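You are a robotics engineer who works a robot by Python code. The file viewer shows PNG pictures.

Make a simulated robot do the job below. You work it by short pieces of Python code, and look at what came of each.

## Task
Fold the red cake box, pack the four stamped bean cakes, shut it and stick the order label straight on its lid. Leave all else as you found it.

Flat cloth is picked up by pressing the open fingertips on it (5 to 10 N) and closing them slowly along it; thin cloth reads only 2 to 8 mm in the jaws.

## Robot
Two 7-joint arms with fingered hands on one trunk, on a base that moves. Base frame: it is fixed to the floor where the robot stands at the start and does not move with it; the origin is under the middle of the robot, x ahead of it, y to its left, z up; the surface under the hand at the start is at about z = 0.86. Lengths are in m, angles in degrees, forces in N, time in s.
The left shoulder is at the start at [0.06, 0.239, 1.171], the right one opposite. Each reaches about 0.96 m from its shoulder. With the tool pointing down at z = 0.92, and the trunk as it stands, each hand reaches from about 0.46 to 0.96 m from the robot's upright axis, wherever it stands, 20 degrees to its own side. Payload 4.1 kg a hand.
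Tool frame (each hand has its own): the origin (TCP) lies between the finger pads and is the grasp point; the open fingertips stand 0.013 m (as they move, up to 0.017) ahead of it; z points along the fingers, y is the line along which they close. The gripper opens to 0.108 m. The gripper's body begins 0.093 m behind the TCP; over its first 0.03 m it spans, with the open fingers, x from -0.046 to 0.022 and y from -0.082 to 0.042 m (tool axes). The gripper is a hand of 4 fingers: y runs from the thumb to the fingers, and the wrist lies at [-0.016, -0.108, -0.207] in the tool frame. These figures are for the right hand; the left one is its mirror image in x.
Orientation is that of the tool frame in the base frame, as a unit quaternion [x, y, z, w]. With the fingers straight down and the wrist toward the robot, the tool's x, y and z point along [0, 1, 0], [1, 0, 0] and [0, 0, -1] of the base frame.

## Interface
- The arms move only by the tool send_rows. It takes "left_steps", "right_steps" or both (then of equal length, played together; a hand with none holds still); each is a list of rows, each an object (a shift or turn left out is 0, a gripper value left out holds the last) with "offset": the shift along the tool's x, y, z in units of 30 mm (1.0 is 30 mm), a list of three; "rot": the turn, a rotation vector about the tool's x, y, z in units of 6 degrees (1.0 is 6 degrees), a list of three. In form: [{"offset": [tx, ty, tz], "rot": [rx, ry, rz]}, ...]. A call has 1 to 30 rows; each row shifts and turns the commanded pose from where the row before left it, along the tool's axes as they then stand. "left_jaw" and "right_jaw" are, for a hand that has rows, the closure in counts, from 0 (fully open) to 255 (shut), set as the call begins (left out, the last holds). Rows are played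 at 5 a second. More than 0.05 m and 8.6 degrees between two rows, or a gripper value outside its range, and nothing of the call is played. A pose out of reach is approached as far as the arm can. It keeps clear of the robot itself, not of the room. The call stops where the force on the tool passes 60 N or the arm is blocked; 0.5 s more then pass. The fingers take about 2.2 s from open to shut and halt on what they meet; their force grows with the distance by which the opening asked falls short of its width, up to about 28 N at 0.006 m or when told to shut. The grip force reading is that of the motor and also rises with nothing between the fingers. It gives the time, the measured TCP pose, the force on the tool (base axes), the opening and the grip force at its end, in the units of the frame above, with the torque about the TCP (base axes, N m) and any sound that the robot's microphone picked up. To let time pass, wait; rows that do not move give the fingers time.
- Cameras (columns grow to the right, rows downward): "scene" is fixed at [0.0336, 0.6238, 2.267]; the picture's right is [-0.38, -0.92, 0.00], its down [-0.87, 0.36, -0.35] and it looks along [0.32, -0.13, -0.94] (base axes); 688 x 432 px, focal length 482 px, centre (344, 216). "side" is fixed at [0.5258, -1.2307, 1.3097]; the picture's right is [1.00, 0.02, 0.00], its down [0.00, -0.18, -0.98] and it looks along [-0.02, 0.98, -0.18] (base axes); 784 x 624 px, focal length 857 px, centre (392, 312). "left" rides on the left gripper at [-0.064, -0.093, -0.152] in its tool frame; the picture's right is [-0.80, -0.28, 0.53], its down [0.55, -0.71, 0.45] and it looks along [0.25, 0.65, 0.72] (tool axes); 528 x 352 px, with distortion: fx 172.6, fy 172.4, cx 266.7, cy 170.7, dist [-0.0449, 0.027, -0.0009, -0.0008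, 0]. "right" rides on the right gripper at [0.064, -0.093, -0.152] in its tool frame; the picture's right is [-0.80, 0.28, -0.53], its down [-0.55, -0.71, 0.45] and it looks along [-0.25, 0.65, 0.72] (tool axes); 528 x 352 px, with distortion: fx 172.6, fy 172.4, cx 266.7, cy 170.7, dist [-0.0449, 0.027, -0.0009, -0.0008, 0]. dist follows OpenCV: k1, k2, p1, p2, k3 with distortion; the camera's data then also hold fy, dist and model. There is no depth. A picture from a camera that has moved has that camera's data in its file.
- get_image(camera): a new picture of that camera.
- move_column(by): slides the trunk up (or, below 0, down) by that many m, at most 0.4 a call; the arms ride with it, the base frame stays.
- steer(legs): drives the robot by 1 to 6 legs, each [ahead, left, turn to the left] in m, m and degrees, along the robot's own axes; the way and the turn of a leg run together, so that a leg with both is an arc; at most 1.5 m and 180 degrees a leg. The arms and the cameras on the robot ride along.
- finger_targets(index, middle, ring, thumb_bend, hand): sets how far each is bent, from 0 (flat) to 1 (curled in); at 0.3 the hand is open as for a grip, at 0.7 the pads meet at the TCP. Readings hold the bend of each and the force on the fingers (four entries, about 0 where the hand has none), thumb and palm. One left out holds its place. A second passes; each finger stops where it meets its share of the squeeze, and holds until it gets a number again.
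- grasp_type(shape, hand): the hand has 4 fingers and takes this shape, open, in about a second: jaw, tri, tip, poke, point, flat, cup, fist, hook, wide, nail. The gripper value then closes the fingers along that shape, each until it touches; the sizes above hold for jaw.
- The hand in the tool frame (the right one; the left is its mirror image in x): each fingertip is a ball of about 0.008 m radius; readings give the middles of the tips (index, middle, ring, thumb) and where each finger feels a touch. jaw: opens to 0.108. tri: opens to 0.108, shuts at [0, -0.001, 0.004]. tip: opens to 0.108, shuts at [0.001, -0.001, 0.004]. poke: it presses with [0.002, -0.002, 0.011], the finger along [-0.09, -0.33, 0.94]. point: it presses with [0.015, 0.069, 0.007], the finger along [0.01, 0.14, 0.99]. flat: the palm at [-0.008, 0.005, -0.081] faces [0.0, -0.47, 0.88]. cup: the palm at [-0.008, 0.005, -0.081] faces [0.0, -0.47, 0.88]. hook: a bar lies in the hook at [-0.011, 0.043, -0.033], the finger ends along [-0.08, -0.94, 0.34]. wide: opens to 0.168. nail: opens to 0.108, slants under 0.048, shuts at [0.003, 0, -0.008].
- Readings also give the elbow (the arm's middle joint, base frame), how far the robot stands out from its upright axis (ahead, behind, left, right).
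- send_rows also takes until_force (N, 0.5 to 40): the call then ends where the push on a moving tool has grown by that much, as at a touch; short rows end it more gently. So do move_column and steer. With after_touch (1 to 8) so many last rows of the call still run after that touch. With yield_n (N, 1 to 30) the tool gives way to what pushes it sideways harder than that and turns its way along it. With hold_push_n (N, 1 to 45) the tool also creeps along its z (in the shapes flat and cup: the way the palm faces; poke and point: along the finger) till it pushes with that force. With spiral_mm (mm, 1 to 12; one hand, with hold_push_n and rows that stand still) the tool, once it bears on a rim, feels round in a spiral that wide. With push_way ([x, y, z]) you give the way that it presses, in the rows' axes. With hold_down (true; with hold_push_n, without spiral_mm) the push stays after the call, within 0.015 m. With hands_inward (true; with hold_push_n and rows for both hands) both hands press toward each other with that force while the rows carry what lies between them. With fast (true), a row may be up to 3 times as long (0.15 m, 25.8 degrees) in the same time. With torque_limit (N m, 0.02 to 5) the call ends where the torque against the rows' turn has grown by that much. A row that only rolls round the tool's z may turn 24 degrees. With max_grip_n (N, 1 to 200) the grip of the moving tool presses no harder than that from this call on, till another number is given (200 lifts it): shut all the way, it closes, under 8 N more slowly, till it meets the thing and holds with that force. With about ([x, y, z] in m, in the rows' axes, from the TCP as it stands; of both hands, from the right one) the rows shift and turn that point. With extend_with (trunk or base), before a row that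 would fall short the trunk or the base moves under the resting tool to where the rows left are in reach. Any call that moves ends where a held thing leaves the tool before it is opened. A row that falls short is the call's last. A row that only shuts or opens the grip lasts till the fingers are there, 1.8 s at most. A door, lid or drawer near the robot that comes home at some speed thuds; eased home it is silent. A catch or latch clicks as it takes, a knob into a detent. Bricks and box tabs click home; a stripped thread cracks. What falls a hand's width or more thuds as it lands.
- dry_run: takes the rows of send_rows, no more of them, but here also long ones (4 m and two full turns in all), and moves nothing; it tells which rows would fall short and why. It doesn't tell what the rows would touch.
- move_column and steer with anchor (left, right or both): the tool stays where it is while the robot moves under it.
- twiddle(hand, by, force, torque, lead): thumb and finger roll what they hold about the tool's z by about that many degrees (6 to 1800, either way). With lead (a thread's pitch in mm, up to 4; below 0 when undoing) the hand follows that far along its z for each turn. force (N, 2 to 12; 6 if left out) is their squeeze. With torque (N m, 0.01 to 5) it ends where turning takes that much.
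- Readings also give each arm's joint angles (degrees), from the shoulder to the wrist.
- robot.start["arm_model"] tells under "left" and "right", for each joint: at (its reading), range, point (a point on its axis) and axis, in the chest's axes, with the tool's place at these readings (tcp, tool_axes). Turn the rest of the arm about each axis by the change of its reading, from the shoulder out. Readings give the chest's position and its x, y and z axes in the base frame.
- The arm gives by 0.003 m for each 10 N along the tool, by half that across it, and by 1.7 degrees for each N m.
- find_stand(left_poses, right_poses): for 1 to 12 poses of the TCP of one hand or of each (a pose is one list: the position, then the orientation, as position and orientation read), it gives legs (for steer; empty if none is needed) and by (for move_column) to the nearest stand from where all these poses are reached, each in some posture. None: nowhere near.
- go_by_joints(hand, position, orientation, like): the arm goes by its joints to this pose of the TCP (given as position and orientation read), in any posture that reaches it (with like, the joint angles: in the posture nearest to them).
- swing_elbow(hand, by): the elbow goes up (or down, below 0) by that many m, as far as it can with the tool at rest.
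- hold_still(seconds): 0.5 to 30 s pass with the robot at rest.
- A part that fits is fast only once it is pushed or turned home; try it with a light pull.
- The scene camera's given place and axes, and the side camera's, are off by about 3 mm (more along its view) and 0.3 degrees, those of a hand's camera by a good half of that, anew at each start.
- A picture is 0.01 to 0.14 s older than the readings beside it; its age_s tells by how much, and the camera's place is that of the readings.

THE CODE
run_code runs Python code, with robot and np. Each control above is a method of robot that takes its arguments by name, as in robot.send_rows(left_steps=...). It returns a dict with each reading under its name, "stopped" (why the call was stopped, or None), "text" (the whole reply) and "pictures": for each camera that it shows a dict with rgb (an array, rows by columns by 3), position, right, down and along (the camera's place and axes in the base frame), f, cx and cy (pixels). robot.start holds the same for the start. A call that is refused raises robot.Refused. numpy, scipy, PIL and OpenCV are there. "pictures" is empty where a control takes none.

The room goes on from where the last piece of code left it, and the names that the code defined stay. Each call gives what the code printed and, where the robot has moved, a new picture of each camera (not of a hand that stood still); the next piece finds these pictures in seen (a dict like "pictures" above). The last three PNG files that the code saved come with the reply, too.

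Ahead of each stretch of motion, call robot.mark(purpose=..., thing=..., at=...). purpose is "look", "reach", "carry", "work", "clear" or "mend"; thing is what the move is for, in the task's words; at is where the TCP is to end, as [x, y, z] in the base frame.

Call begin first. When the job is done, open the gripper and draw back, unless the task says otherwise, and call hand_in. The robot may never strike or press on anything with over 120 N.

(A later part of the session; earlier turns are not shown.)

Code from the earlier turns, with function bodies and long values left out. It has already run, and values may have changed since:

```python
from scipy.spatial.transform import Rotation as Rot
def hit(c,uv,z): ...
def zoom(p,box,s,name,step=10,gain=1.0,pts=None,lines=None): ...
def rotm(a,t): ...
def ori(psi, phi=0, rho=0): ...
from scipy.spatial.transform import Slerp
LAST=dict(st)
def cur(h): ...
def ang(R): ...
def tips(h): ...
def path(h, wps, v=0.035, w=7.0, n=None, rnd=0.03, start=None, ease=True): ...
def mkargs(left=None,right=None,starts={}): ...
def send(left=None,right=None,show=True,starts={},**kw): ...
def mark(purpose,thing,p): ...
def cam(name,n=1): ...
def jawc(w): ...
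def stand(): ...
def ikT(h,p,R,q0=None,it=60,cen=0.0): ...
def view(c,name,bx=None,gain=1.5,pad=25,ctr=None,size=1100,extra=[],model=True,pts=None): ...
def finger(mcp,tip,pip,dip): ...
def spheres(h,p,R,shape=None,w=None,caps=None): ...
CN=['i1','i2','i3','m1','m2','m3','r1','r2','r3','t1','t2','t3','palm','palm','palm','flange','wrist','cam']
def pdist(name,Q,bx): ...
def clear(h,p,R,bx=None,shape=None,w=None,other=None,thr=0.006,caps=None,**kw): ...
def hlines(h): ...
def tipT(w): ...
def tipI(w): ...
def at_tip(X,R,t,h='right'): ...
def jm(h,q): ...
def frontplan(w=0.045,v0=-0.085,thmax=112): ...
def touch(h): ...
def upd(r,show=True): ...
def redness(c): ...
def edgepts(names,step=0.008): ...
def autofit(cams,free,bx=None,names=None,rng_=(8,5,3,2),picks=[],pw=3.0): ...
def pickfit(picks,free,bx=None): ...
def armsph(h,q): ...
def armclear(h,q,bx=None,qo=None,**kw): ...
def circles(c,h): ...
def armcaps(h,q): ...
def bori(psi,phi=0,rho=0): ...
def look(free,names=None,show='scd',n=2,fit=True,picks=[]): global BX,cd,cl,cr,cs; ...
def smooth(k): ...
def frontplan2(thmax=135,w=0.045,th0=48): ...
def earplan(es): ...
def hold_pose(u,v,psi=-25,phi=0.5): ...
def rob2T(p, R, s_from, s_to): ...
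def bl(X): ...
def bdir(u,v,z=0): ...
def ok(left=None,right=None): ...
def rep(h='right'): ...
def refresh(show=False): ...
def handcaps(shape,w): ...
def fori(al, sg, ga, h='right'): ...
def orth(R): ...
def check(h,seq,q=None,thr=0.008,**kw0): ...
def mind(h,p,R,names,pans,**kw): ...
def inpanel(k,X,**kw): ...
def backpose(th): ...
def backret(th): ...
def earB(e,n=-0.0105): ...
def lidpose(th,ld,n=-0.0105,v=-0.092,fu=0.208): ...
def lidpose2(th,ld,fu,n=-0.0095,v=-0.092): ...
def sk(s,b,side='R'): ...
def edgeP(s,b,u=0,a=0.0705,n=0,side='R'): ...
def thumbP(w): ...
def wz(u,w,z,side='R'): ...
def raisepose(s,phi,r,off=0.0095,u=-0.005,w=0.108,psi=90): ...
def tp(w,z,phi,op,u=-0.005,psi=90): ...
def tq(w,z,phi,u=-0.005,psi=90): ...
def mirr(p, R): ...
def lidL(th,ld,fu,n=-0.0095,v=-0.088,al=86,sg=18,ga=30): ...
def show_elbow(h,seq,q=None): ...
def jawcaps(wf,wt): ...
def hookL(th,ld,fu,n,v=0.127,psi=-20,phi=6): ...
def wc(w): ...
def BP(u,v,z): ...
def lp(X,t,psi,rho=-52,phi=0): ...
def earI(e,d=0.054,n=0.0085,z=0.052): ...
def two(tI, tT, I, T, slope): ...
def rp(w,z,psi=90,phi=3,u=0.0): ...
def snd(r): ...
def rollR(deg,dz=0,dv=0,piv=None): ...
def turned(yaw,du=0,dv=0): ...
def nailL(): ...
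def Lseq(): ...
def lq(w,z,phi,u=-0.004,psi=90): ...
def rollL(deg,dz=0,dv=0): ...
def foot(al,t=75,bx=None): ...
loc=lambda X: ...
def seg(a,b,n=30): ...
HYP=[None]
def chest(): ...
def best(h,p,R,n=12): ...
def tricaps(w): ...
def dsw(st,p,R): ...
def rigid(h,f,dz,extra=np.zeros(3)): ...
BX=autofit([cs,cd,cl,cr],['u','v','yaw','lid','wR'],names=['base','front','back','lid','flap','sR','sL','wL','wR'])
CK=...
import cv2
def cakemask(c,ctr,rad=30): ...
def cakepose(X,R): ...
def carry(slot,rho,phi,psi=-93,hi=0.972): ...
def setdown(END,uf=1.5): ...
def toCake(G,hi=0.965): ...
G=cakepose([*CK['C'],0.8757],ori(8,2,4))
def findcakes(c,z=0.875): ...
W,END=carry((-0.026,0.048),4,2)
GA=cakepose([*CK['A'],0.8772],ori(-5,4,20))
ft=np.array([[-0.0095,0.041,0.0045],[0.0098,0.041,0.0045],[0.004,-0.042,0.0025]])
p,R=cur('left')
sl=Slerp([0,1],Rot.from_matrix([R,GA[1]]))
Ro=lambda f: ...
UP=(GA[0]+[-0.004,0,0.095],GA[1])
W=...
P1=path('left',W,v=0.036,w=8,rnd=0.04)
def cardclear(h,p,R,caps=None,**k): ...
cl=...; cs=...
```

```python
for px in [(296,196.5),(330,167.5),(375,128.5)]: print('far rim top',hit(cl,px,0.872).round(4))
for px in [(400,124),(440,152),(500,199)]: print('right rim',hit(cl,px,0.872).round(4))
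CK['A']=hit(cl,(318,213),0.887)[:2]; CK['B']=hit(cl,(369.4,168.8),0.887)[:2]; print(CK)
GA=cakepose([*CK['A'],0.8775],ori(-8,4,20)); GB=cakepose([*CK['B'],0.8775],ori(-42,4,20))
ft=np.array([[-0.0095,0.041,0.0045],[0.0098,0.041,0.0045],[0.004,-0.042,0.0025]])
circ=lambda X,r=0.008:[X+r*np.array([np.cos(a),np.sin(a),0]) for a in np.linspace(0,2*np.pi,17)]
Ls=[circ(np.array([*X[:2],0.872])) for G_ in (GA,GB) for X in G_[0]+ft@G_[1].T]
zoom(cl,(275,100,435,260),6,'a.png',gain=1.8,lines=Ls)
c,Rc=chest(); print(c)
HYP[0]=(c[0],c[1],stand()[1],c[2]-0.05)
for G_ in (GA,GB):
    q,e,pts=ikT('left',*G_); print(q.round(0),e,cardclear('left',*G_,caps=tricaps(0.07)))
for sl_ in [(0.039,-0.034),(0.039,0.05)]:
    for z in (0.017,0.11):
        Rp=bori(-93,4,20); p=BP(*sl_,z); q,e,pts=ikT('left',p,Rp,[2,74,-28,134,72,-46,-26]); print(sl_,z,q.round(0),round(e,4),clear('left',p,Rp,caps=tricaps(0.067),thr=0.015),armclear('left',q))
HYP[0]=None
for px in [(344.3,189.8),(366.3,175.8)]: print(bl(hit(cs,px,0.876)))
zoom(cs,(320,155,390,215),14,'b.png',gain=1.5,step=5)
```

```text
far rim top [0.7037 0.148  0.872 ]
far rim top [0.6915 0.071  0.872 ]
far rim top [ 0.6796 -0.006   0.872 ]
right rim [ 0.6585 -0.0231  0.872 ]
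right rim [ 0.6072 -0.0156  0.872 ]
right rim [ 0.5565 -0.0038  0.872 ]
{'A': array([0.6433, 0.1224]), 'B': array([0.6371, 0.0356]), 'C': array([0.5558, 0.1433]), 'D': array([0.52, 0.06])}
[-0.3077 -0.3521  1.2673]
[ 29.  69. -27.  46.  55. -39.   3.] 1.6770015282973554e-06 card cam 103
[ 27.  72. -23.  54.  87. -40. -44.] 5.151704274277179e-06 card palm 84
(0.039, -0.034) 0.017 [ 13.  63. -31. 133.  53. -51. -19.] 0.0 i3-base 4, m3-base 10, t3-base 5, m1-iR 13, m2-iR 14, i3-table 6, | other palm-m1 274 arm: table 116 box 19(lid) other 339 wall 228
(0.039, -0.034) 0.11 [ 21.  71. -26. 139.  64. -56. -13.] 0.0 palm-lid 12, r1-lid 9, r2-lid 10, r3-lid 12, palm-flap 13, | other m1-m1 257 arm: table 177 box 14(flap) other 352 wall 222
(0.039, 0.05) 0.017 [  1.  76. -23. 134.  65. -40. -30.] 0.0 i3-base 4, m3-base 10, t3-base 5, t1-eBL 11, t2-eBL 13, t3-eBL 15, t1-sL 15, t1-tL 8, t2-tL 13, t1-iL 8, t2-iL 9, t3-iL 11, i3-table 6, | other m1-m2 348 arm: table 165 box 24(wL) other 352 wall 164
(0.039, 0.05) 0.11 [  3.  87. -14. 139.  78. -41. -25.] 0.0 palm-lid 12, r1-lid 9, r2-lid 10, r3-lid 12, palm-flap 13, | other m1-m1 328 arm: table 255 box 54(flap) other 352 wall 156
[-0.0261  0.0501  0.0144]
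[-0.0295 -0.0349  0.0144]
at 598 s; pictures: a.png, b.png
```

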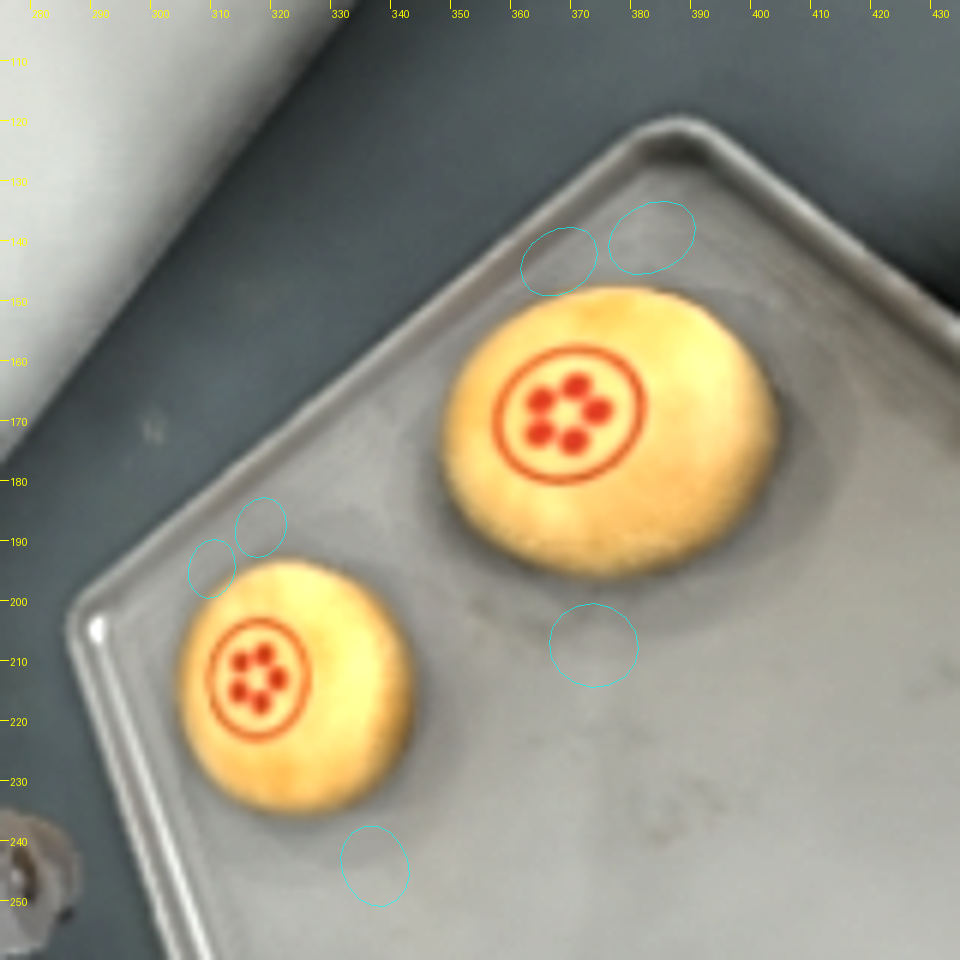

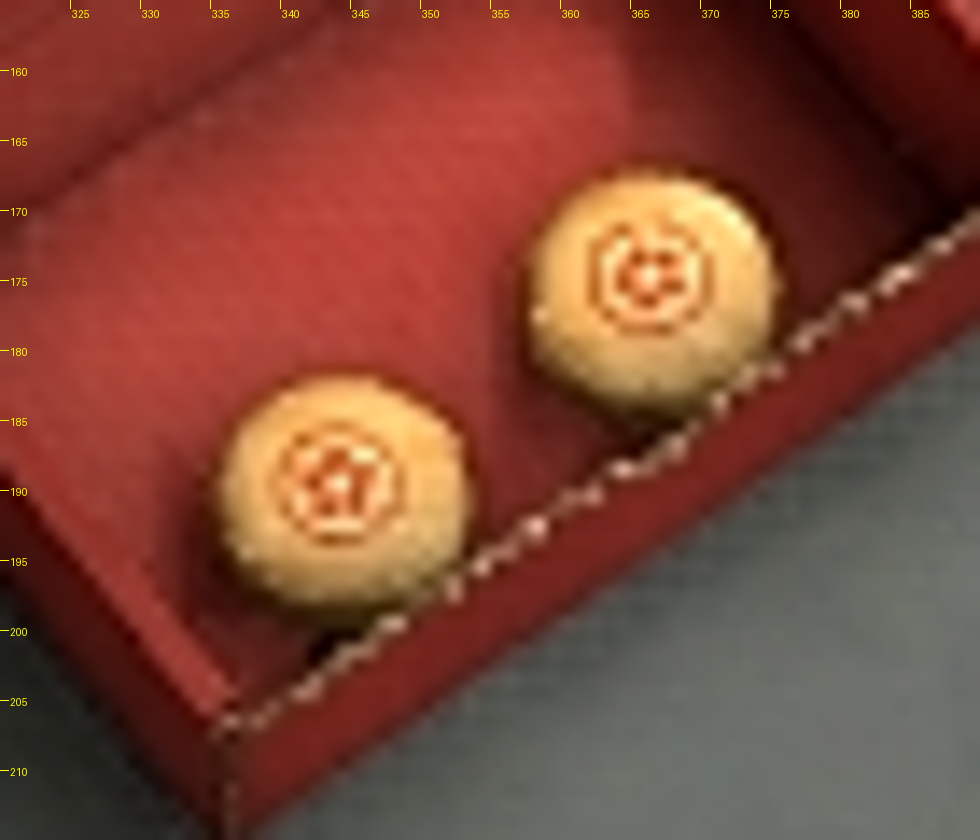

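```python
r=upd(robot.move_column(by=-0.05),False); print(chest()[0],cur('left')[0])
P1=path('left',[(GA[0]+[0,0,0.025],GA[1]),(GA[0]+[0,0,0.003],GA[1])],v=0.013,w=4,rnd=0.01,ease=False)+[GA]
if ok(left=P1):
    r=send(left=P1,left_jaw=jawc(0.072)); print(tips('left').round(4),touch('left'))
    if max(LAST['left_finger forces'])<1.0 and np.linalg.norm(cur('left')[0]-GA[0])<0.003:
        r=send(left=[cur('left')],left_jaw=255,max_grip_n=5); print(touch('left'),tips('left').round(4))
cl=cam('left',3); zoom(cl,(200,120,360,290),6,'a.png',gain=1.8,step=20,pts=[[*CK[k],0.887] for k in 'AB'])
```

```text
[-0.3097 -0.3524  1.2183] [0.6378 0.1194 0.9235]
t 601.6 stopped: None
  > left joints allow a turn about the tool's z of: [10.0, -70.0]
l p [0.642  0.1196 0.8817] ang [-7.5  4.  19.8] F [ 0.2  0.4 -0.2] w 0.0719 ff [0.0, 0.0, 0.0, 0.0, 0.0, 0.1] q [ 28  70 -26  48  54 -40   4] elb [0.17 0.03 1.12]
r p [ 0.0167 -0.6913  0.9588] ang [59.7  3.1  0.2] F [-1.   0.2  0.3] w 0.0614 ff [0.0, 0.1, 0.0, 0.1, 0.1, 0.1] q [  96   69 -121  119  -36   21  106] elb [-0.27 -0.96  1.34]
[[0.6838 0.1052 0.8781]
 [0.6868 0.1222 0.8842]
 [0.6313 0.1262 0.9469]
 [0.5999 0.132  0.8776]] []
t 602.9 stopped: None
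  > left joints allow a turn about the tool's z of: [10.0, -70.0]
l p [0.6429 0.1206 0.8806] ang [-7.5  4.  19.8] F [0.3 0.3 0.6] w 0.0524 ff [1.6, 1.4, 0.1, 0.1, 3.3, 0.0] q [ 28  70 -26  48  54 -39   4] elb [0.17 0.03 1.11]
r p [ 0.0167 -0.6913  0.9588] ang [59.7  3.1  0.2] F [-0.3  0.6  0. ] w 0.0614 ff [0.0, 0.0, 0.0, 0.0, 0.0, 0.0] q [  96   69 -121  119  -36   21  106] elb [-0.27 -0.96  1.34]
[array([0.6706, 0.1086, 0.8757]), array([0.6712, 0.1255, 0.8791]), None, array([0.6155, 0.1278, 0.8767])] [[0.6756 0.1085 0.876 ]
 [0.6767 0.1258 0.8828]
 [0.6321 0.1266 0.9464]
 [0.6099 0.1299 0.8765]]
at 603 s; pictures: scene, right, left, side, a.png
```

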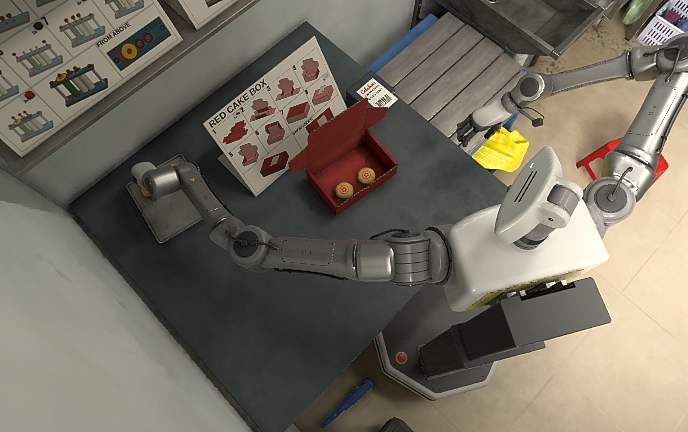

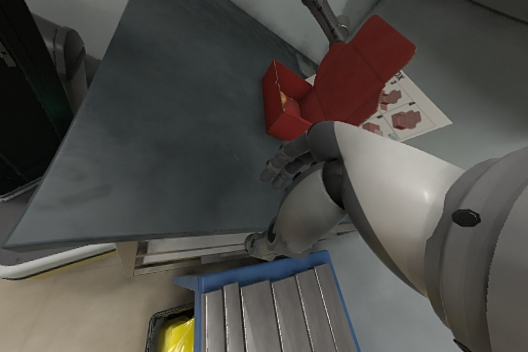

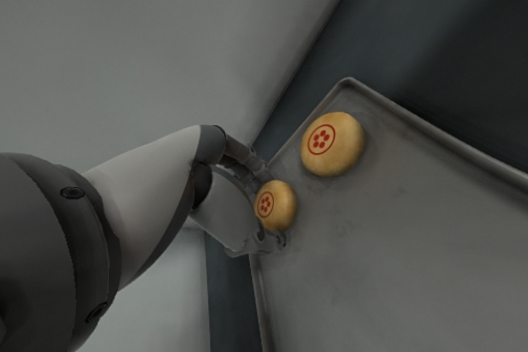

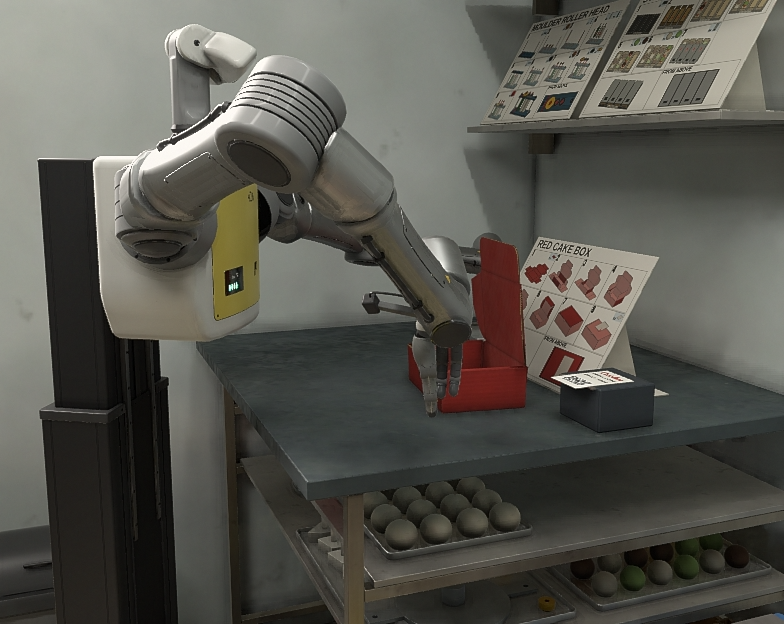

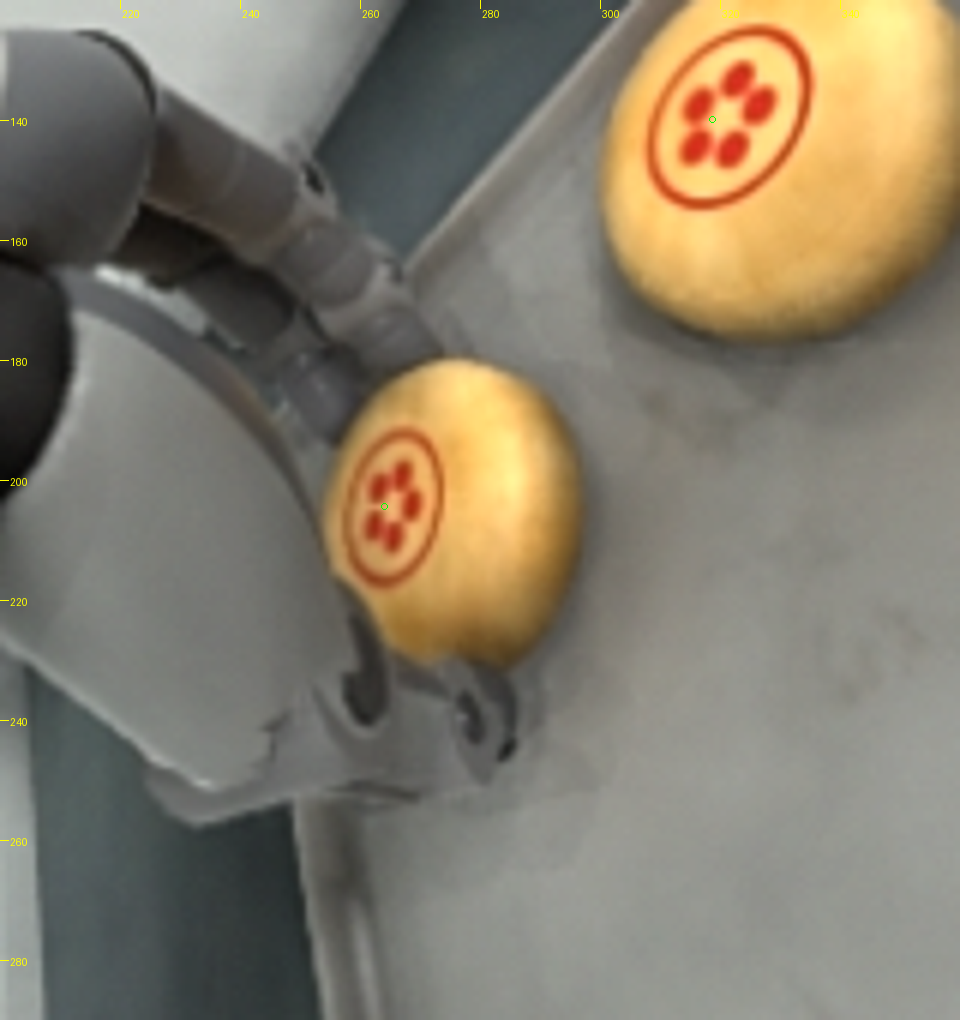

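```python
def carry2(ck,slot,psi=-94,hi=0.972):
    p,R=cur('left'); gc=R.T@(np.array([*ck,0.8757])-p); psi0=np.degrees(np.arctan2(R[1,1],R[0,1]))
    Ro=lambda f: rotm([0,0,1],np.radians((psi+BX['yaw']-psi0)*f))@R
    Rp=Ro(1); X=BP(*slot,0); X[2]=0.8757-0.0008; end=(X-Rp@gc,Rp)
    W=[(p+[-0.002,0,0.045],R),(np.array([0.45,0.05,hi-0.01]),Ro(0.45)),(np.array([0.275,-0.12,hi]),Ro(0.95)),(np.array([*(end[0]+bdir(-0.014,0.010,0))[:2],hi]),Rp),(end[0]+[0,0,0.04],Rp),(end[0]+[0,0,0.006],Rp)]
    return W,end
W,END=carry2(CK['A'],(0.038,-0.035))
P1=path('left',W,v=0.032,w=7.5,rnd=0.035); print(len(P1))
q=check('left',[(i,x,{}) for i,x in enumerate(P1)][12:]+[('end',END,{})],thr=0.016,caps=tricaps(0.06))
print([cardclear('left',*x,caps=tricaps(0.06)) for x in P1[6:18:2]]); print(ok(left=P1))
```

```text
28
12 | other palm-m1 601 || j1:12  [-54  83  41 118 105 -38 -54] arm: table 252 box 211(wL) other 351 wall 88
13 | other m1-m1 572 || j1:12  [-54  82  42 122 108 -40 -58] arm: table 252 box 209(wL) other 351 wall 86
14 | other m1-m1 539 || j1:13  [-53  82  42 125 110 -43 -62] arm: table 253 box 207(wL) other 351 wall 86
15 | other m1-m1 508 || j1:14  [-52  82  42 127 112 -44 -65] arm: table 254 box 200(wL) other 351 wall 87
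16 | other m1-m1 478 || j4:13  [-52  85  40 131 109 -41 -61] arm: table 255 box 182(wL) other 351 wall 91
17 | other m1-m1 448 || j4:10  [-52  90  37 134 104 -35 -55] arm: table 256 box 158(wL) other 351 wall 100
18 | other m1-m1 418 || j4:8  [-51  95  33 136  99 -29 -47] arm: table 256 box 137(wL) other 351 wall 115
19 | other m1-m1 388 || j4:6  [-51 102  29 138  91 -21 -37] arm: table 258 box 118(wL) other 351 wall 136
20 | other m1-m1 359 || j4:6  [-51 110  25 138  75 -13 -20] arm: table 251 box 99(flap) other 351 wall 166
21 | other m1-m1 330 || j1:1  [-65 117  33 136  48  -7   6] arm: table 230 box 73(flap) other 350 wall 194
22 | other m1-m1 302 || j1:0 ERR 0.004 [-66 123  31 130   7  -1  49] arm: table 214 box 54(flap) other 349 wall 225
23 | other m1-m1 275 || j1:0 ERR 0.010 [-66 129  33 127  -7  -1  67] arm: table 221 box 47(flap) other 349 wall 257
24 | other m1-m1 258 || j1:0 ERR 0.019 [-66 138  40 117 -90   1 160] arm: table 244 box -8(flap) other 349 wall 313
25 | other m1-m1 256 || j2:0 ERR 0.009 [-64 147  31 113 -97 -10 172] arm: table 213 box -29(flap) other 350 wall 371
26 m1-tR 15, m1-iR 15, | other palm-m1 259 || j1:0 ERR 0.020 [-66 147  31 112 -99 -11 172] arm: table 200 box -30(flap) other 349 wall 370
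27 i3-base 11, t3-base 12, m1-tR 14, m2-tR 15, m1-iR 14, m2-iR 15, i3-table 13, | other palm-m1 261 || j1:0 ERR 0.033 [-66 147  30 112 -99 -12 172] arm: table 197 box -28(flap) other 349 wall 369
end i3-base 5, m3-base 11, t3-base 6, m1-iR 14, m2-iR 15, i3-table 7, | other palm-m1 261 || j1:0 ERR 0.038 [-66 147  29 112 -99 -12 172] arm: table 195 box -27(flap) other 349 wall 369
['card palm 105', 'card m1 83', 'card m2 57', 'card m3 71', 'card m3 117', 'card t3 142']
True
at 603 s; pictures: scene, side
```

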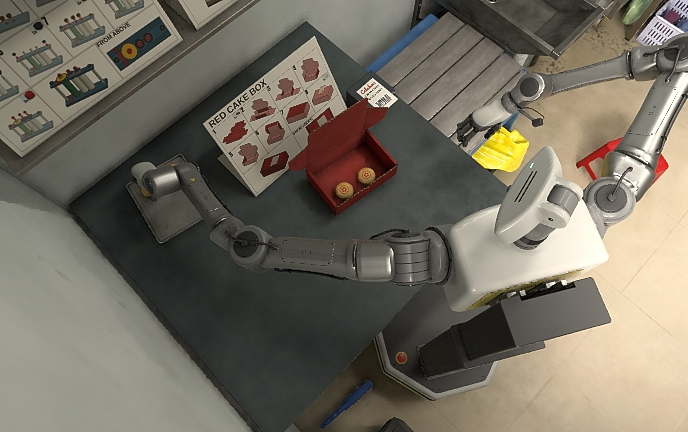

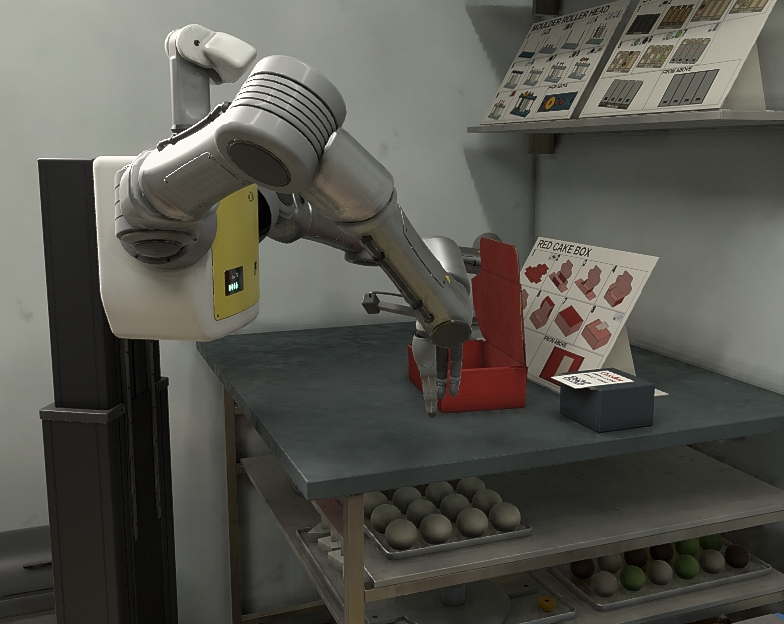

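```python
d=robot.dry_run(**mkargs(P1,None)); print(d['text'][:600])
def simq(h,P_,q=None,sub=3):
    q=np.array(LAST[h+'_joint angles'] if q is None else q,float); out=[]; prev=cur(h)
    for x in P_:
        for y in path(h,[x],start=prev,n=sub,ease=False): q,e,pts=ikT(h,*y,q,it=15)
        prev=x; out.append((q.copy(),e,pts))
    return out
def carry3(ck,slot,psi=-94,hi=0.968,v1=(0.45,0.02),v2=(0.275,-0.14),f1=0.45,f2=0.95,rho1=0):
    p,R=cur('left'); gc=R.T@(np.array([*ck,0.8757])-p); psi0=np.degrees(np.arctan2(R[1,1],R[0,1]))
    Ro=lambda f,dr=0: rotm([0,0,1],np.radians((psi+BX['yaw']-psi0)*f))@R@rotm([0,1,0],np.radians(dr))
    Rp=Ro(1); X=BP(*slot,0); X[2]=0.8757-0.0008; end=(X-Rp@gc,Rp)
    W=[(p+[-0.002,0,0.035],R),(np.array([*v1,hi-0.03]),Ro(f1,rho1)),(np.array([*v2,hi-0.005]),Ro(f2,rho1)),(np.array([*(end[0]+bdir(-0.014,0.010,0))[:2],hi]),Rp),(end[0]+[0,0,0.04],Rp),(end[0]+[0,0,0.006],Rp)]
    return W,end
for kw in [dict(),dict(f1=0.2,f2=0.75),dict(f1=0.7,f2=1.0),dict(v1=(0.42,-0.0),v2=(0.25,-0.16),f1=0.3,f2=0.8),dict(rho1=-8),dict(rho1=-8,f1=0.25,f2=0.8)]:
    W,END=carry3(CK['A'],(0.038,-0.035),**kw); P_=path('left',W,v=0.032,w=7.5,rnd=0.035); o=simq('left',P_)
    print(kw,len(P_),'maxerr %.3f'%max(x[1] for x in o)); 
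    for i in (10,15,19,22,len(o)-1): print('    ',o[i][0].round(0),o[i][2][3].round(2))
```

```text
every row is in reach
left fingertips at the last pose, as now bent (base frame): [[0.672, 0.301, 0.878], [0.689, 0.305, 0.884], [0.675, 0.349, 0.949], [0.67, 0.371, 0.879]]
{} 27 maxerr 0.033
     [-54.  91.  32. 114.  95. -24. -37.] [-0.    0.18  1.27]
     [-52.  86.  38. 130. 109. -39. -62.] [-0.02  0.19  1.24]
     [-52. 111.  23. 138.  74. -11. -20.] [0.08 0.11 1.34]
     [-66. 128.  32. 127.  -6.  -1.  66.] [0.15 0.03 1.37]
     [-66. 147.  30. 112. -99. -12. 172.] [ 0.19 -0.09  1.39]
{'f1': 0.2, 'f2': 0.75} 27 maxerr 0.033
     [-49.  87.  22. 120.  45. -30.  21.] [-0.01  0.18  1.24]
     [-66.  89.  38. 137.  69. -23. -17.] [-0.03  0.19  1.28]
     [-39. 112.   2. 136.  22.  -8.  33.] [0.08 0.11 1.34]
     [-66. 129.  32. 124. -25.  -2.  87.] [0.15 0.02 1.37]
     [-66. 147.  30. 112. -99. -12. 172.] [ 0.19 -0.09  1.39]
{'f1': 0.7, 'f2': 1.0} 29 maxerr 0.033
     [-29.  85.  21.  95. 115. -46. -70.] [0.02 0.17 1.2 ]
     [-43.  82.  34. 120. 112. -47. -69.] [-0.02  0.19  1.21]
     [-42.  92.  27. 134. 103. -35. -54.] [0.02 0.17 1.25]
     [-63. 117.  31. 136.  53.  -6.   0.] [0.11 0.08 1.35]
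     [-66. 147.  30. 112. -99. -12. 172.] [ 0.19 -0.09  1.39]
{'v1': (0.42, -0.0), 'v2': (0.25, -0.16), 'f1': 0.3, 'f2': 0.8} 28 maxerr 0.001
     [-49.  87.  21. 118.  46. -29.  20.] [-0.02  0.18  1.23]
     [-66.  87.  37. 137.  63. -23. -11.] [-0.04  0.19  1.27]
     [-51. 100.  20. 142.  53. -19.  -0.] [0.04 0.15 1.3 ]
     [ 14.  93. -34. 144.  56. -33.  -2.] [0.11 0.11 1.23]
     [ 22.  73. -45. 134.  50. -41. -10.] [0.15 0.06 1.11]
{'rho1': -8} 27 maxerr 0.000
     [-40.  87.  27. 108. 106. -40. -44.] [0.   0.18 1.23]
     [-40.  85.  32. 125. 113. -51. -60.] [-0.    0.18  1.22]
     [-13. 102.  -5. 138.  91. -25. -32.] [0.08 0.13 1.29]
     [ 14.  80. -24. 142.  66. -48. -14.] [0.13 0.1  1.15]
     [ 15.  66. -34. 134.  53. -49. -16.] [0.13 0.06 1.06]
{'rho1': -8, 'f1': 0.25, 'f2': 0.8} 27 maxerr 0.033
     [-52.  91.  28. 115.  77. -26.  -3.] [-0.    0.18  1.26]
     [-54.  88.  38. 131. 101. -36. -40.] [-0.01  0.18  1.26]
     [-51. 111.  21. 138.  63. -11.  -2.] [0.08 0.11 1.34]
     [-66. 129.  32. 126. -10.  -2.  72.] [0.15 0.02 1.37]
     [-66. 147.  30. 112. -99. -12. 172.] [ 0.19 -0.09  1.39]
at 603 s; pictures: scene, side
```

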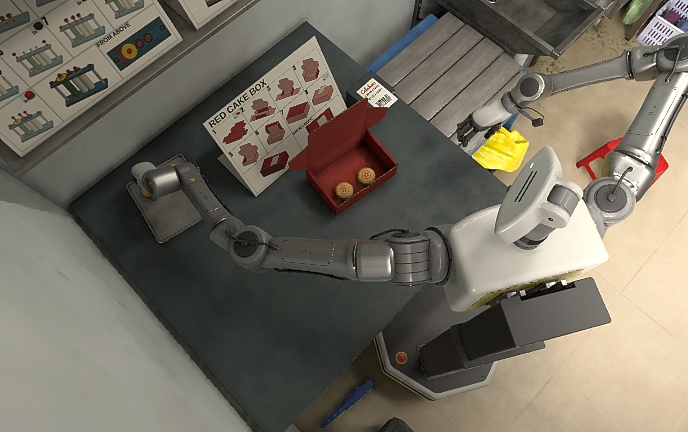

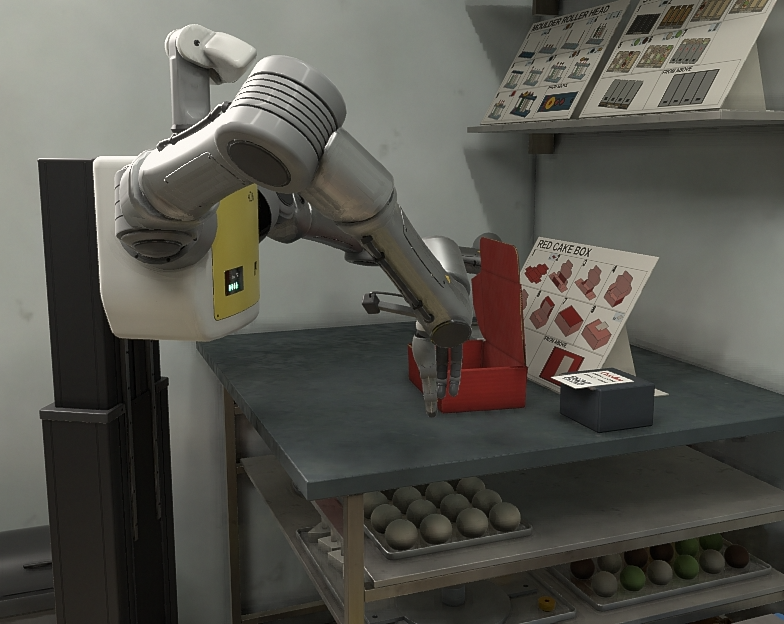

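```python
W,END=carry3(CK['A'],(0.038,-0.035),rho1=-12,v2=(0.26,-0.14),f1=0.55); P1=path('left',W,v=0.032,w=7.5,rnd=0.035); o=simq('left',P1)
good=max(x[1] for x in o)<0.002
for i in range(10,len(P1)):
    print(i,o[i][0].round(0),clear('left',*P1[i],thr=0.02,caps=tricaps(0.06)).split('|')[0],armclear('left',o[i][0]),cardclear('left',*P1[i],caps=tricaps(0.06)))
print(good)
```

```text
10 [-31.  86.  23. 100. 114. -49. -54.]  arm: table 234 box 214(wL) other 352 wall 109 card m2 33
11 [-35.  85.  27. 105. 114. -50. -55.]  arm: table 237 box 205(wL) other 352 wall 105 card m3 38
12 [-37.  85.  29. 109. 114. -52. -56.]  arm: table 240 box 196(wL) other 352 wall 102 card m3 57
13 [-39.  84.  31. 114. 114. -53. -56.]  arm: table 243 box 190(wL) other 352 wall 99 card m3 82
14 [-40.  84.  33. 118. 114. -54. -57.]  arm: table 246 box 185(wL) other 352 wall 98 card m3 107
15 [-40.  83.  33. 122. 115. -55. -58.]  arm: table 249 box 179(wL) other 352 wall 97 card m3 132
16 [-39.  85.  32. 126. 115. -54. -57.]  arm: table 252 box 166(wL) other 352 wall 100 card t3 145
17 [-38.  87.  29. 130. 111. -48. -53.]  arm: table 253 box 146(wL) other 352 wall 104 card t3 150
18 [-35.  92.  24. 133. 107. -41. -48.] i3-sL 17, i3-tL 17, i3-iL 18,  arm: table 253 box 125(wL) other 352 wall 115 card t3 152
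19 [-30.  98.  15. 135. 103. -33. -42.]  arm: table 254 box 107(wL) other 352 wall 132 card t3 153
20 [-11. 103.  -7. 139.  94. -26. -33.]  arm: table 255 box 93(flap) other 352 wall 151 card t3 155
21 [  0.  94. -15. 141.  81. -35. -23.]  arm: table 256 box 69(flap) other 352 wall 150 card t3 156
22 [  8.  86. -20. 142.  73. -42. -17.]  arm: table 249 box 48(flap) other 352 wall 164 card t3 158
23 [ 14.  80. -24. 142.  66. -48. -13.]  arm: table 220 box 34(flap) other 352 wall 186 card t3 159
24 [ 18.  74. -28. 141.  61. -51. -12.]  arm: table 190 box 27(flap) other 352 wall 207 card t3 153
25 [ 18.  70. -31. 138.  58. -51. -13.] r1-lid 20,  arm: table 165 box 20(flap) other 352 wall 218 card t3 135
26 [ 16.  68. -33. 135.  54. -50. -15.] r1-lid 19, m1-eBR 19, m2-eBR 20, m1-tR 15, m2-tR 16, m1-iR 15, m2-iR 16,  arm: table 144 box 20(flap) other 344 wall 223 card t3 120
27 [ 15.  66. -34. 134.  53. -49. -16.] i3-base 11, m3-base 17, t3-base 12, r1-back 20, m1-eBR 17, m2-eBR 18, m1-tR 14, m2-tR 15, m1-iR 14, m2-iR 15, i3-table 13,  arm: table 135 box 21(flap) other 341 wall 224 card t3 116
True
at 603 s; pictures: none, as the robot has not moved
```

```python
W,END=carry3(CK['A'],(0.038,-0.035),rho1=-12,v1=(0.45,0.03),v2=(0.26,-0.14),f1=0.55,hi=0.976); P1=path('left',W,v=0.032,w=7.5,rnd=0.035); o=simq('left',P1)
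print(max(x[1] for x in o),o[-1][0].round(0))
if max(x[1] for x in o)<0.002 and ok(left=P1):
    mark('carry','third bean cake',END[0])
    r=send(left=P1); snd(r)
    if r['stopped'] is None and LAST['left_width']>0.04 and np.linalg.norm(cur('left')[0]-P1[-1][0])<0.005: r=setdown(END)
    cs,cl=cam('scene',2),cam('left',3); zoom(cl,(180,100,380,300),5,'a.png',gain=2.2,step=20)
```

```text
0.024364922922389055 [-66. 147.  38. 126. 156.  13. -81.]
at 603 s; pictures: none, as the robot has not moved
```

```python
def carry4(start,gc,slot,psi=-94,hi=0.975,v1=(0.45,0.03),v2=(0.26,-0.14),f1=0.55,f2=0.95,rho1=-14,rho2=-4,lift=0.035):
    p,R=start; psi0=np.degrees(np.arctan2(R[1,1],R[0,1]))
    Ro=lambda f,dr=0: rotm([0,0,1],np.radians((psi+BX['yaw']-psi0)*f))@R@rotm([0,1,0],np.radians(dr))
    Rp=Ro(1); X=BP(*slot,0); X[2]=0.8757-0.0008; end=(X-Rp@gc,Rp)
    W=([(p+[-0.002,0,lift],R)] if lift else [])+[(np.array([*v1,hi-0.03]),Ro(f1,rho1)),(np.array([*v2,hi-0.002]),Ro(f2,rho1)),(np.array([*(end[0]+bdir(-0.018,0.012,0))[:2],hi]),Ro(1,rho2)),(end[0]+[0,0,0.04],Rp),(end[0]+[0,0,0.006],Rp)]
    return W,end
p,R=cur('left'); gcA=R.T@(np.array([*CK['A'],0.8757])-p); c=chest()[0]
def simq(h,P_,q=None,sub=3,start=None):
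    q=np.array(LAST[h+'_joint angles'] if q is None else q,float); out=[]; prev=start or cur(h)
    for x in P_:
        for y in path(h,[x],start=prev,n=sub,ease=False): q,e,pts=ikT(h,*y,q,it=15)
        prev=x; out.append((q.copy(),e,pts))
    return out
for dz in (0,0.05,0.07):
  for rho1 in (-10,-16):
    for hi in (0.972,0.985):
        HYP[0]=(c[0],c[1],stand()[1],c[2]+dz); st=(p+[0,0,dz],R)
        W,END=carry4(st,gcA,(0.038,-0.035),rho1=rho1,hi=hi,lift=0 if dz else 0.035); P_=path('left',W,v=0.032,w=7.5,rnd=0.035,start=st); o=simq('left',P_,start=st)
        print(dz,rho1,hi,'err %.3f'%max(x[1] for x in o),'min|q6| %.0f'%min(abs(x[0][5]) for x in o),'max q4 %.0f'%max(x[0][3] for x in o),o[-1][0].round(0))
HYP[0]=None
```

```text
0 -10 0.972 err 0.026 min|q6| 2 max q4 137 [-66. 147.  37. 127. 156.  13. -80.]
0 -10 0.985 err 0.026 min|q6| 1 max q4 138 [-66. 147.  37. 127. 156.  13. -80.]
0 -16 0.972 err 0.000 min|q6| 33 max q4 141 [ 15.  66. -34. 134.  53. -49. -16.]
0 -16 0.985 err 0.000 min|q6| 33 max q4 141 [ 15.  66. -35. 134.  53. -49. -16.]
0.05 -10 0.972 err 0.000 min|q6| 30 max q4 139 [ 11.  61. -35. 129.  49. -48. -21.]
0.05 -10 0.985 err 0.000 min|q6| 28 max q4 139 [ 12.  61. -36. 129.  49. -47. -21.]
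0.05 -16 0.972 err 0.000 min|q6| 38 max q4 138 [ 11.  60. -34. 129.  49. -49. -22.]
0.05 -16 0.985 err 0.000 min|q6| 37 max q4 139 [ 11.  61. -35. 129.  49. -48. -21.]
0.07 -10 0.972 err 0.000 min|q6| 32 max q4 137 [ 10.  58. -35. 127.  48. -47. -24.]
0.07 -10 0.985 err 0.000 min|q6| 31 max q4 138 [ 10.  59. -36. 127.  48. -47. -23.]
0.07 -16 0.972 err 0.000 min|q6| 37 max q4 137 [  9.  58. -34. 127.  48. -48. -24.]
0.07 -16 0.985 err 0.000 min|q6| 38 max q4 138 [ 10.  58. -35. 127.  48. -48. -24.]
at 603 s; pictures: none, as the robot has not moved
```

```python
W,END=carry4(cur('left'),gcA,(0.038,-0.035),rho1=-17,hi=0.979,v2=(0.25,-0.14)); P1=path('left',W,v=0.032,w=7.5,rnd=0.035); o=simq('left',P1)
mins=[]
for i in range(9,len(P1)):
    s_=clear('left',*P1[i],thr=0.012,caps=tricaps(0.06)).split('|')[0]; a_=armclear('left',o[i][0]); mins.append(int(a_.split('box ')[1].split('(')[0]))
    if s_: print(i,s_)
print(mins,min(int(cardclear('left',*x,caps=tricaps(0.06)).split()[-1]) for x in P1))
if max(x[1] for x in o)<0.002 and min(mins)>=15 and ok(left=P1):
    mark('carry','third bean cake',END[0])
    r=send(left=P1); snd(r)
    if r['stopped'] is None and LAST['left_width']>0.04 and np.linalg.norm(cur('left')[0]-P1[-1][0])<0.005: r=setdown(END)
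    cs,cl=cam('scene',2),cam('left',3); zoom(cl,(180,100,380,300),5,'a.png',gain=2.2,step=20)
```

```text
28 i3-base 11, t3-base 12, 
[253, 240, 227, 216, 206, 198, 192, 181, 164, 143, 123, 108, 84, 59, 38, 26, 18, 17, 20, 21] 45
t 610.4 stopped: None
  > left joints allow a turn about the tool's z of: [240.0, -110.0]
l p [ 0.2529 -0.4003  0.8837] ang [-100.7    4.    19.6] F [-0.1  1.2 -0.8] w 0.0517 ff [2.6, 1.7, 0.0, 0.0, 4.3, 0.0] q [ 10  57 -23 135  54 -60 -23] elb [0.1  0.04 1.01]
r p [ 0.0173 -0.6905  0.9595] ang [59.7  3.1  0.2] F [-0.7 -0.5  0.8] w 0.0614 ff [0.0, 0.0, 0.0, 0.0, 0.1, 0.0] q [  97   69 -121  119  -36   21  106] elb [-0.27 -0.96  1.34]
[] None None
at 610 s; pictures: scene, left, side, a.png
```

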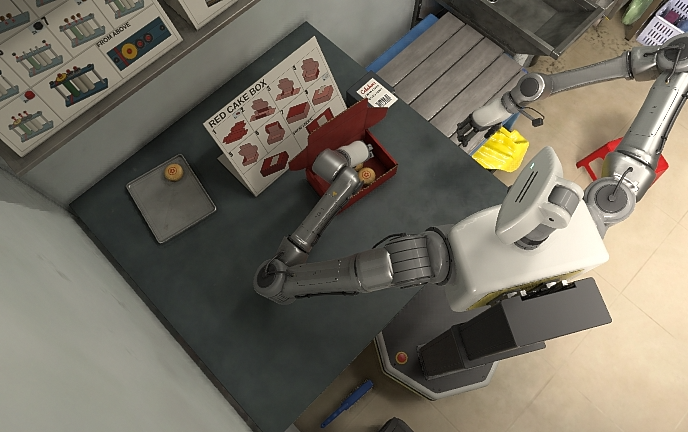

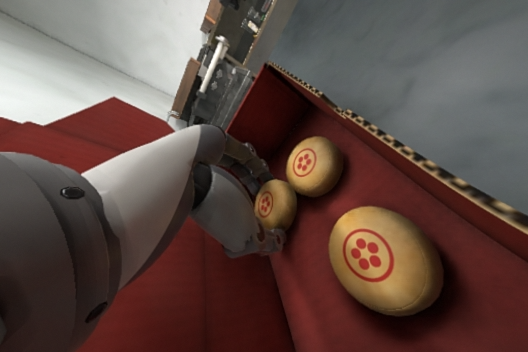

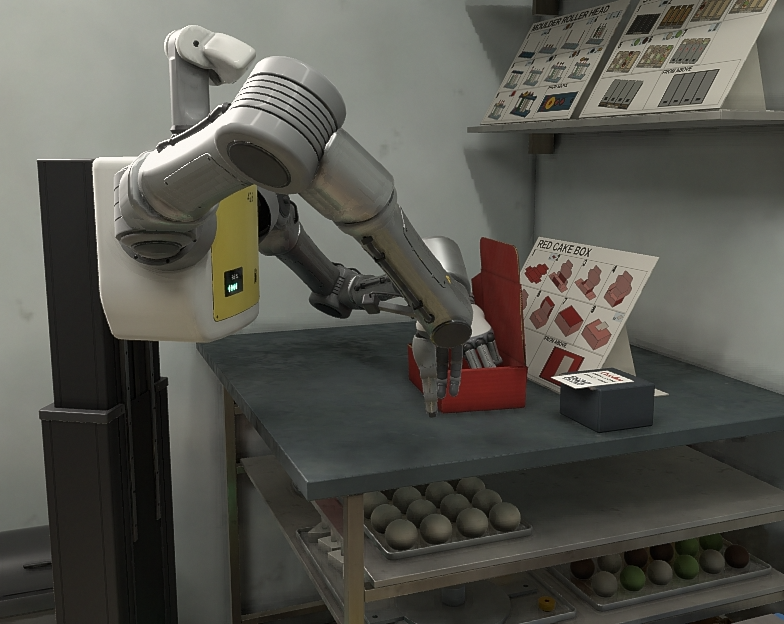

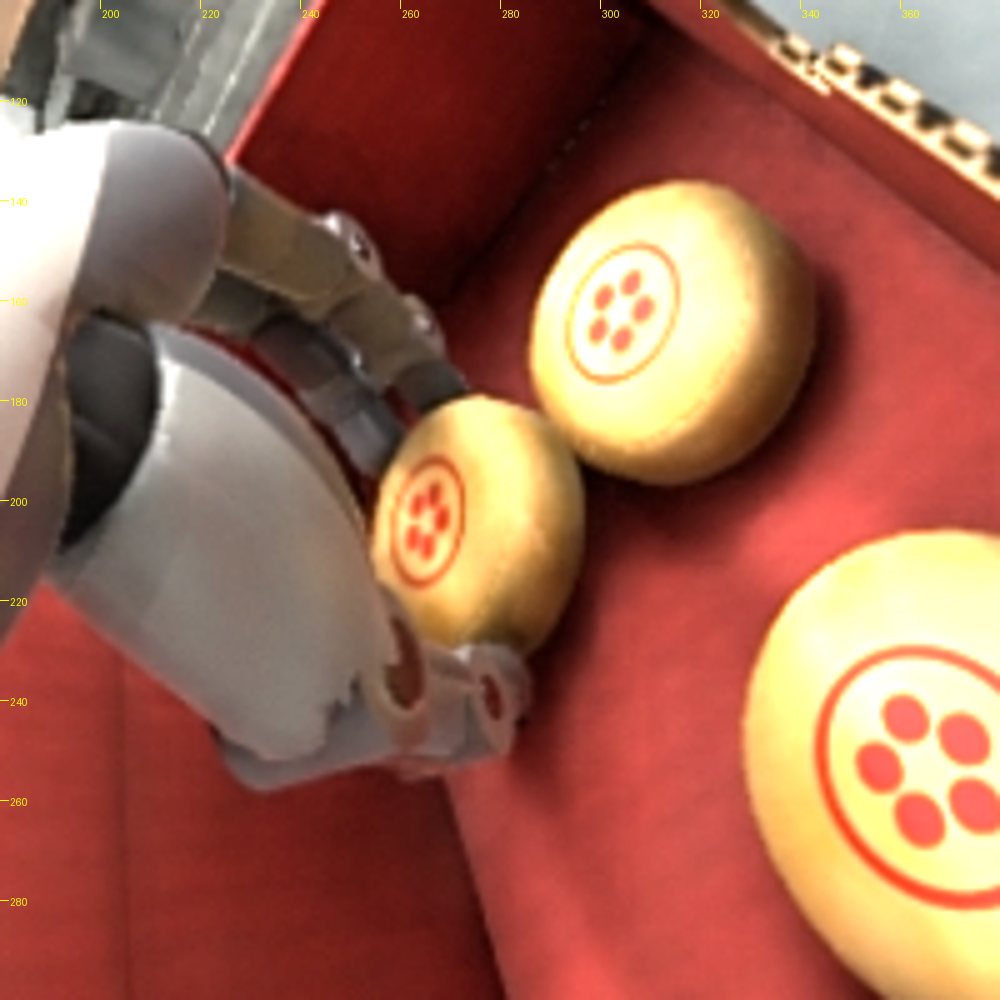

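```python
print((END[0]-cur('left')[0]).round(4))
r=setdown(END)
GB=cakepose([*CK['B'],0.8772],ori(-42,4,20))
p,R=cur('left'); sl=Slerp([0,1],Rot.from_matrix([R,GB[1]])); Ro=lambda f,dr=0: sl(f).as_matrix()@rotm([0,1,0],np.radians(dr))
W=[(np.array([p[0],p[1],0.915]),R),(np.array([*(p+bdir(-0.02,0.012,0))[:2],0.968]),Ro(0,-4)),(np.array([0.25,-0.14,0.972]),Ro(0.05,-17)),(np.array([0.45,0.04,0.955]),Ro(0.6,-12)),(GB[0]+[-0.003,0,0.045],GB[1]),(GB[0]+[0,0,0.022],GB[1])]
P1=path('left',W,v=0.036,w=8,rnd=0.035); o=simq('left',P1); mins=[]
for i in range(len(P1)):
    s_=clear('left',*P1[i],thr=0.012,caps=tricaps(0.068)).split('|')[0]; a_=armclear('left',o[i][0]); mins.append(int(a_.split('box ')[1].split('(')[0]))
    if s_: print(i,s_)
print(mins,min(int(cardclear('left',*x,caps=tricaps(0.068)).split()[-1]) for x in P1),max(x[1] for x in o),o[-1][0].round(0))
if max(x[1] for x in o)<0.002 and min(mins)>=15 and ok(left=P1):
    mark('clear','third bean cake',W[1][0])
    r=send(left=[cur('left')],left_jaw=jawc(0.068),show=False); print(LAST['left_width'],LAST['left_finger forces'])
    if LAST['left_width']>0.063:
        mark('reach','fourth bean cake',GB[0])
        r=send(left=P1)
        r=send(left=[(GB[0]+[0,0,d],GB[1]) for d in (0.012,0.004,0)]); print(tips('left').round(4),touch('left'))
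cl=cam('left',3); zoom(cl,(200,120,360,290),6,'a.png',gain=1.8,step=20,pts=[[*CK['B'],0.887]])
```

```text
[ 0.0057 -0.0013 -0.0039]
t 611.8 stopped: stopped in row 4 (left hand): the force on the tool changed by as much as was asked; the commanded pose now lies on the row's line, as far along as the tool got
  > left joints allow a turn about the tool's z of: [240.0, -110.0]
  > stopped in row 4 (left hand): the force on the tool changed by as much as was asked; the commanded pose now lies on the row's line, as far along as the tool got
l p [ 0.26   -0.403   0.8811] ang [-100.7    3.8   20.2] F [0.2 0.1 0.3] w 0.0517 ff [2.5, 2.1, 0.0, 0.0, 4.5, 0.0] q [ 10  56 -24 134  54 -60 -24] elb [0.1  0.04 1.  ]
r p [ 0.0174 -0.6905  0.9595] ang [59.9  3.1  0.2] F [ 0.4 -0.3  0.1] w 0.0614 ff [0.1, 0.1, 0.0, 0.1, 0.1, 0.1] q [  97   69 -121  119  -36   21  106] elb [-0.27 -0.96  1.34]
[[ 0.0283 -0.0695  0.0147]
 [ 0.0463 -0.0682  0.0213]
 [ 0.0401 -0.0248  0.093 ]
 [ 0.0439 -0.0028  0.0162]]
0 m1-tR 12, m1-iR 12, 
[20, 18, 20, 30, 51, 77, 102, 121, 144, 168, 187, 197, 207, 219, 232, 247, 263, 268, 259, 248, 234, 216, 195, 189] 50 5.567954083566156e-06 [ 26.  67.  -7.  54.  75. -50. -46.]
0.0665 [0.0, 0.1, 0.0, 0.1, 0.1, 0.1]
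t 619.2 stopped: None
  > left joints allow a turn about the tool's z of: [20.0, -140.0]
l p [0.6337 0.0365 0.8964] ang [-41.5   4.2  19.5] F [-0.1  0.  -0.6] w 0.067 ff [0.0, 0.0, 0.0, 0.0, 0.0, 0.1] q [ 24  67  -5  56  74 -50 -44] elb [0.16 0.04 1.1 ]
r p [ 0.017  -0.6917  0.9606] ang [59.7  3.1  0.2] F [-0.4  0.1  0.4] w 0.0614 ff [0.0, 0.1, 0.0, 0.0, 0.0, 0.0] q [  97   69 -121  119  -36   21  106] elb [-0.27 -0.96  1.34]
t 620.3 stopped: None
  > left joints allow a turn about the tool's z of: [10.0, -130.0]
l p [0.6351 0.0348 0.8793] ang [-42.4   3.5  20.1] F [0.2 0.8 0.3] w 0.067 ff [0.1, 0.0, 0.0, 0.0, 0.0, 0.0] q [ 25  66  -6  54  74 -49 -46] elb [0.17 0.03 1.09]
r p [ 0.0169 -0.6917  0.9607] ang [59.9  3.1  0.2] F [-0.2  0.1  0.8] w 0.0614 ff [0.1, 0.0, 0.0, 0.0, 0.1, 0.0] q [  97   69 -121  119  -36   21  106] elb [-0.27 -0.96  1.34]
[[0.66   0.0016 0.8754]
 [0.6724 0.0137 0.8809]
 [0.6305 0.0456 0.9445]
 [0.6088 0.067  0.8753]] []
at 620 s; pictures: scene, left, side, a.png
```

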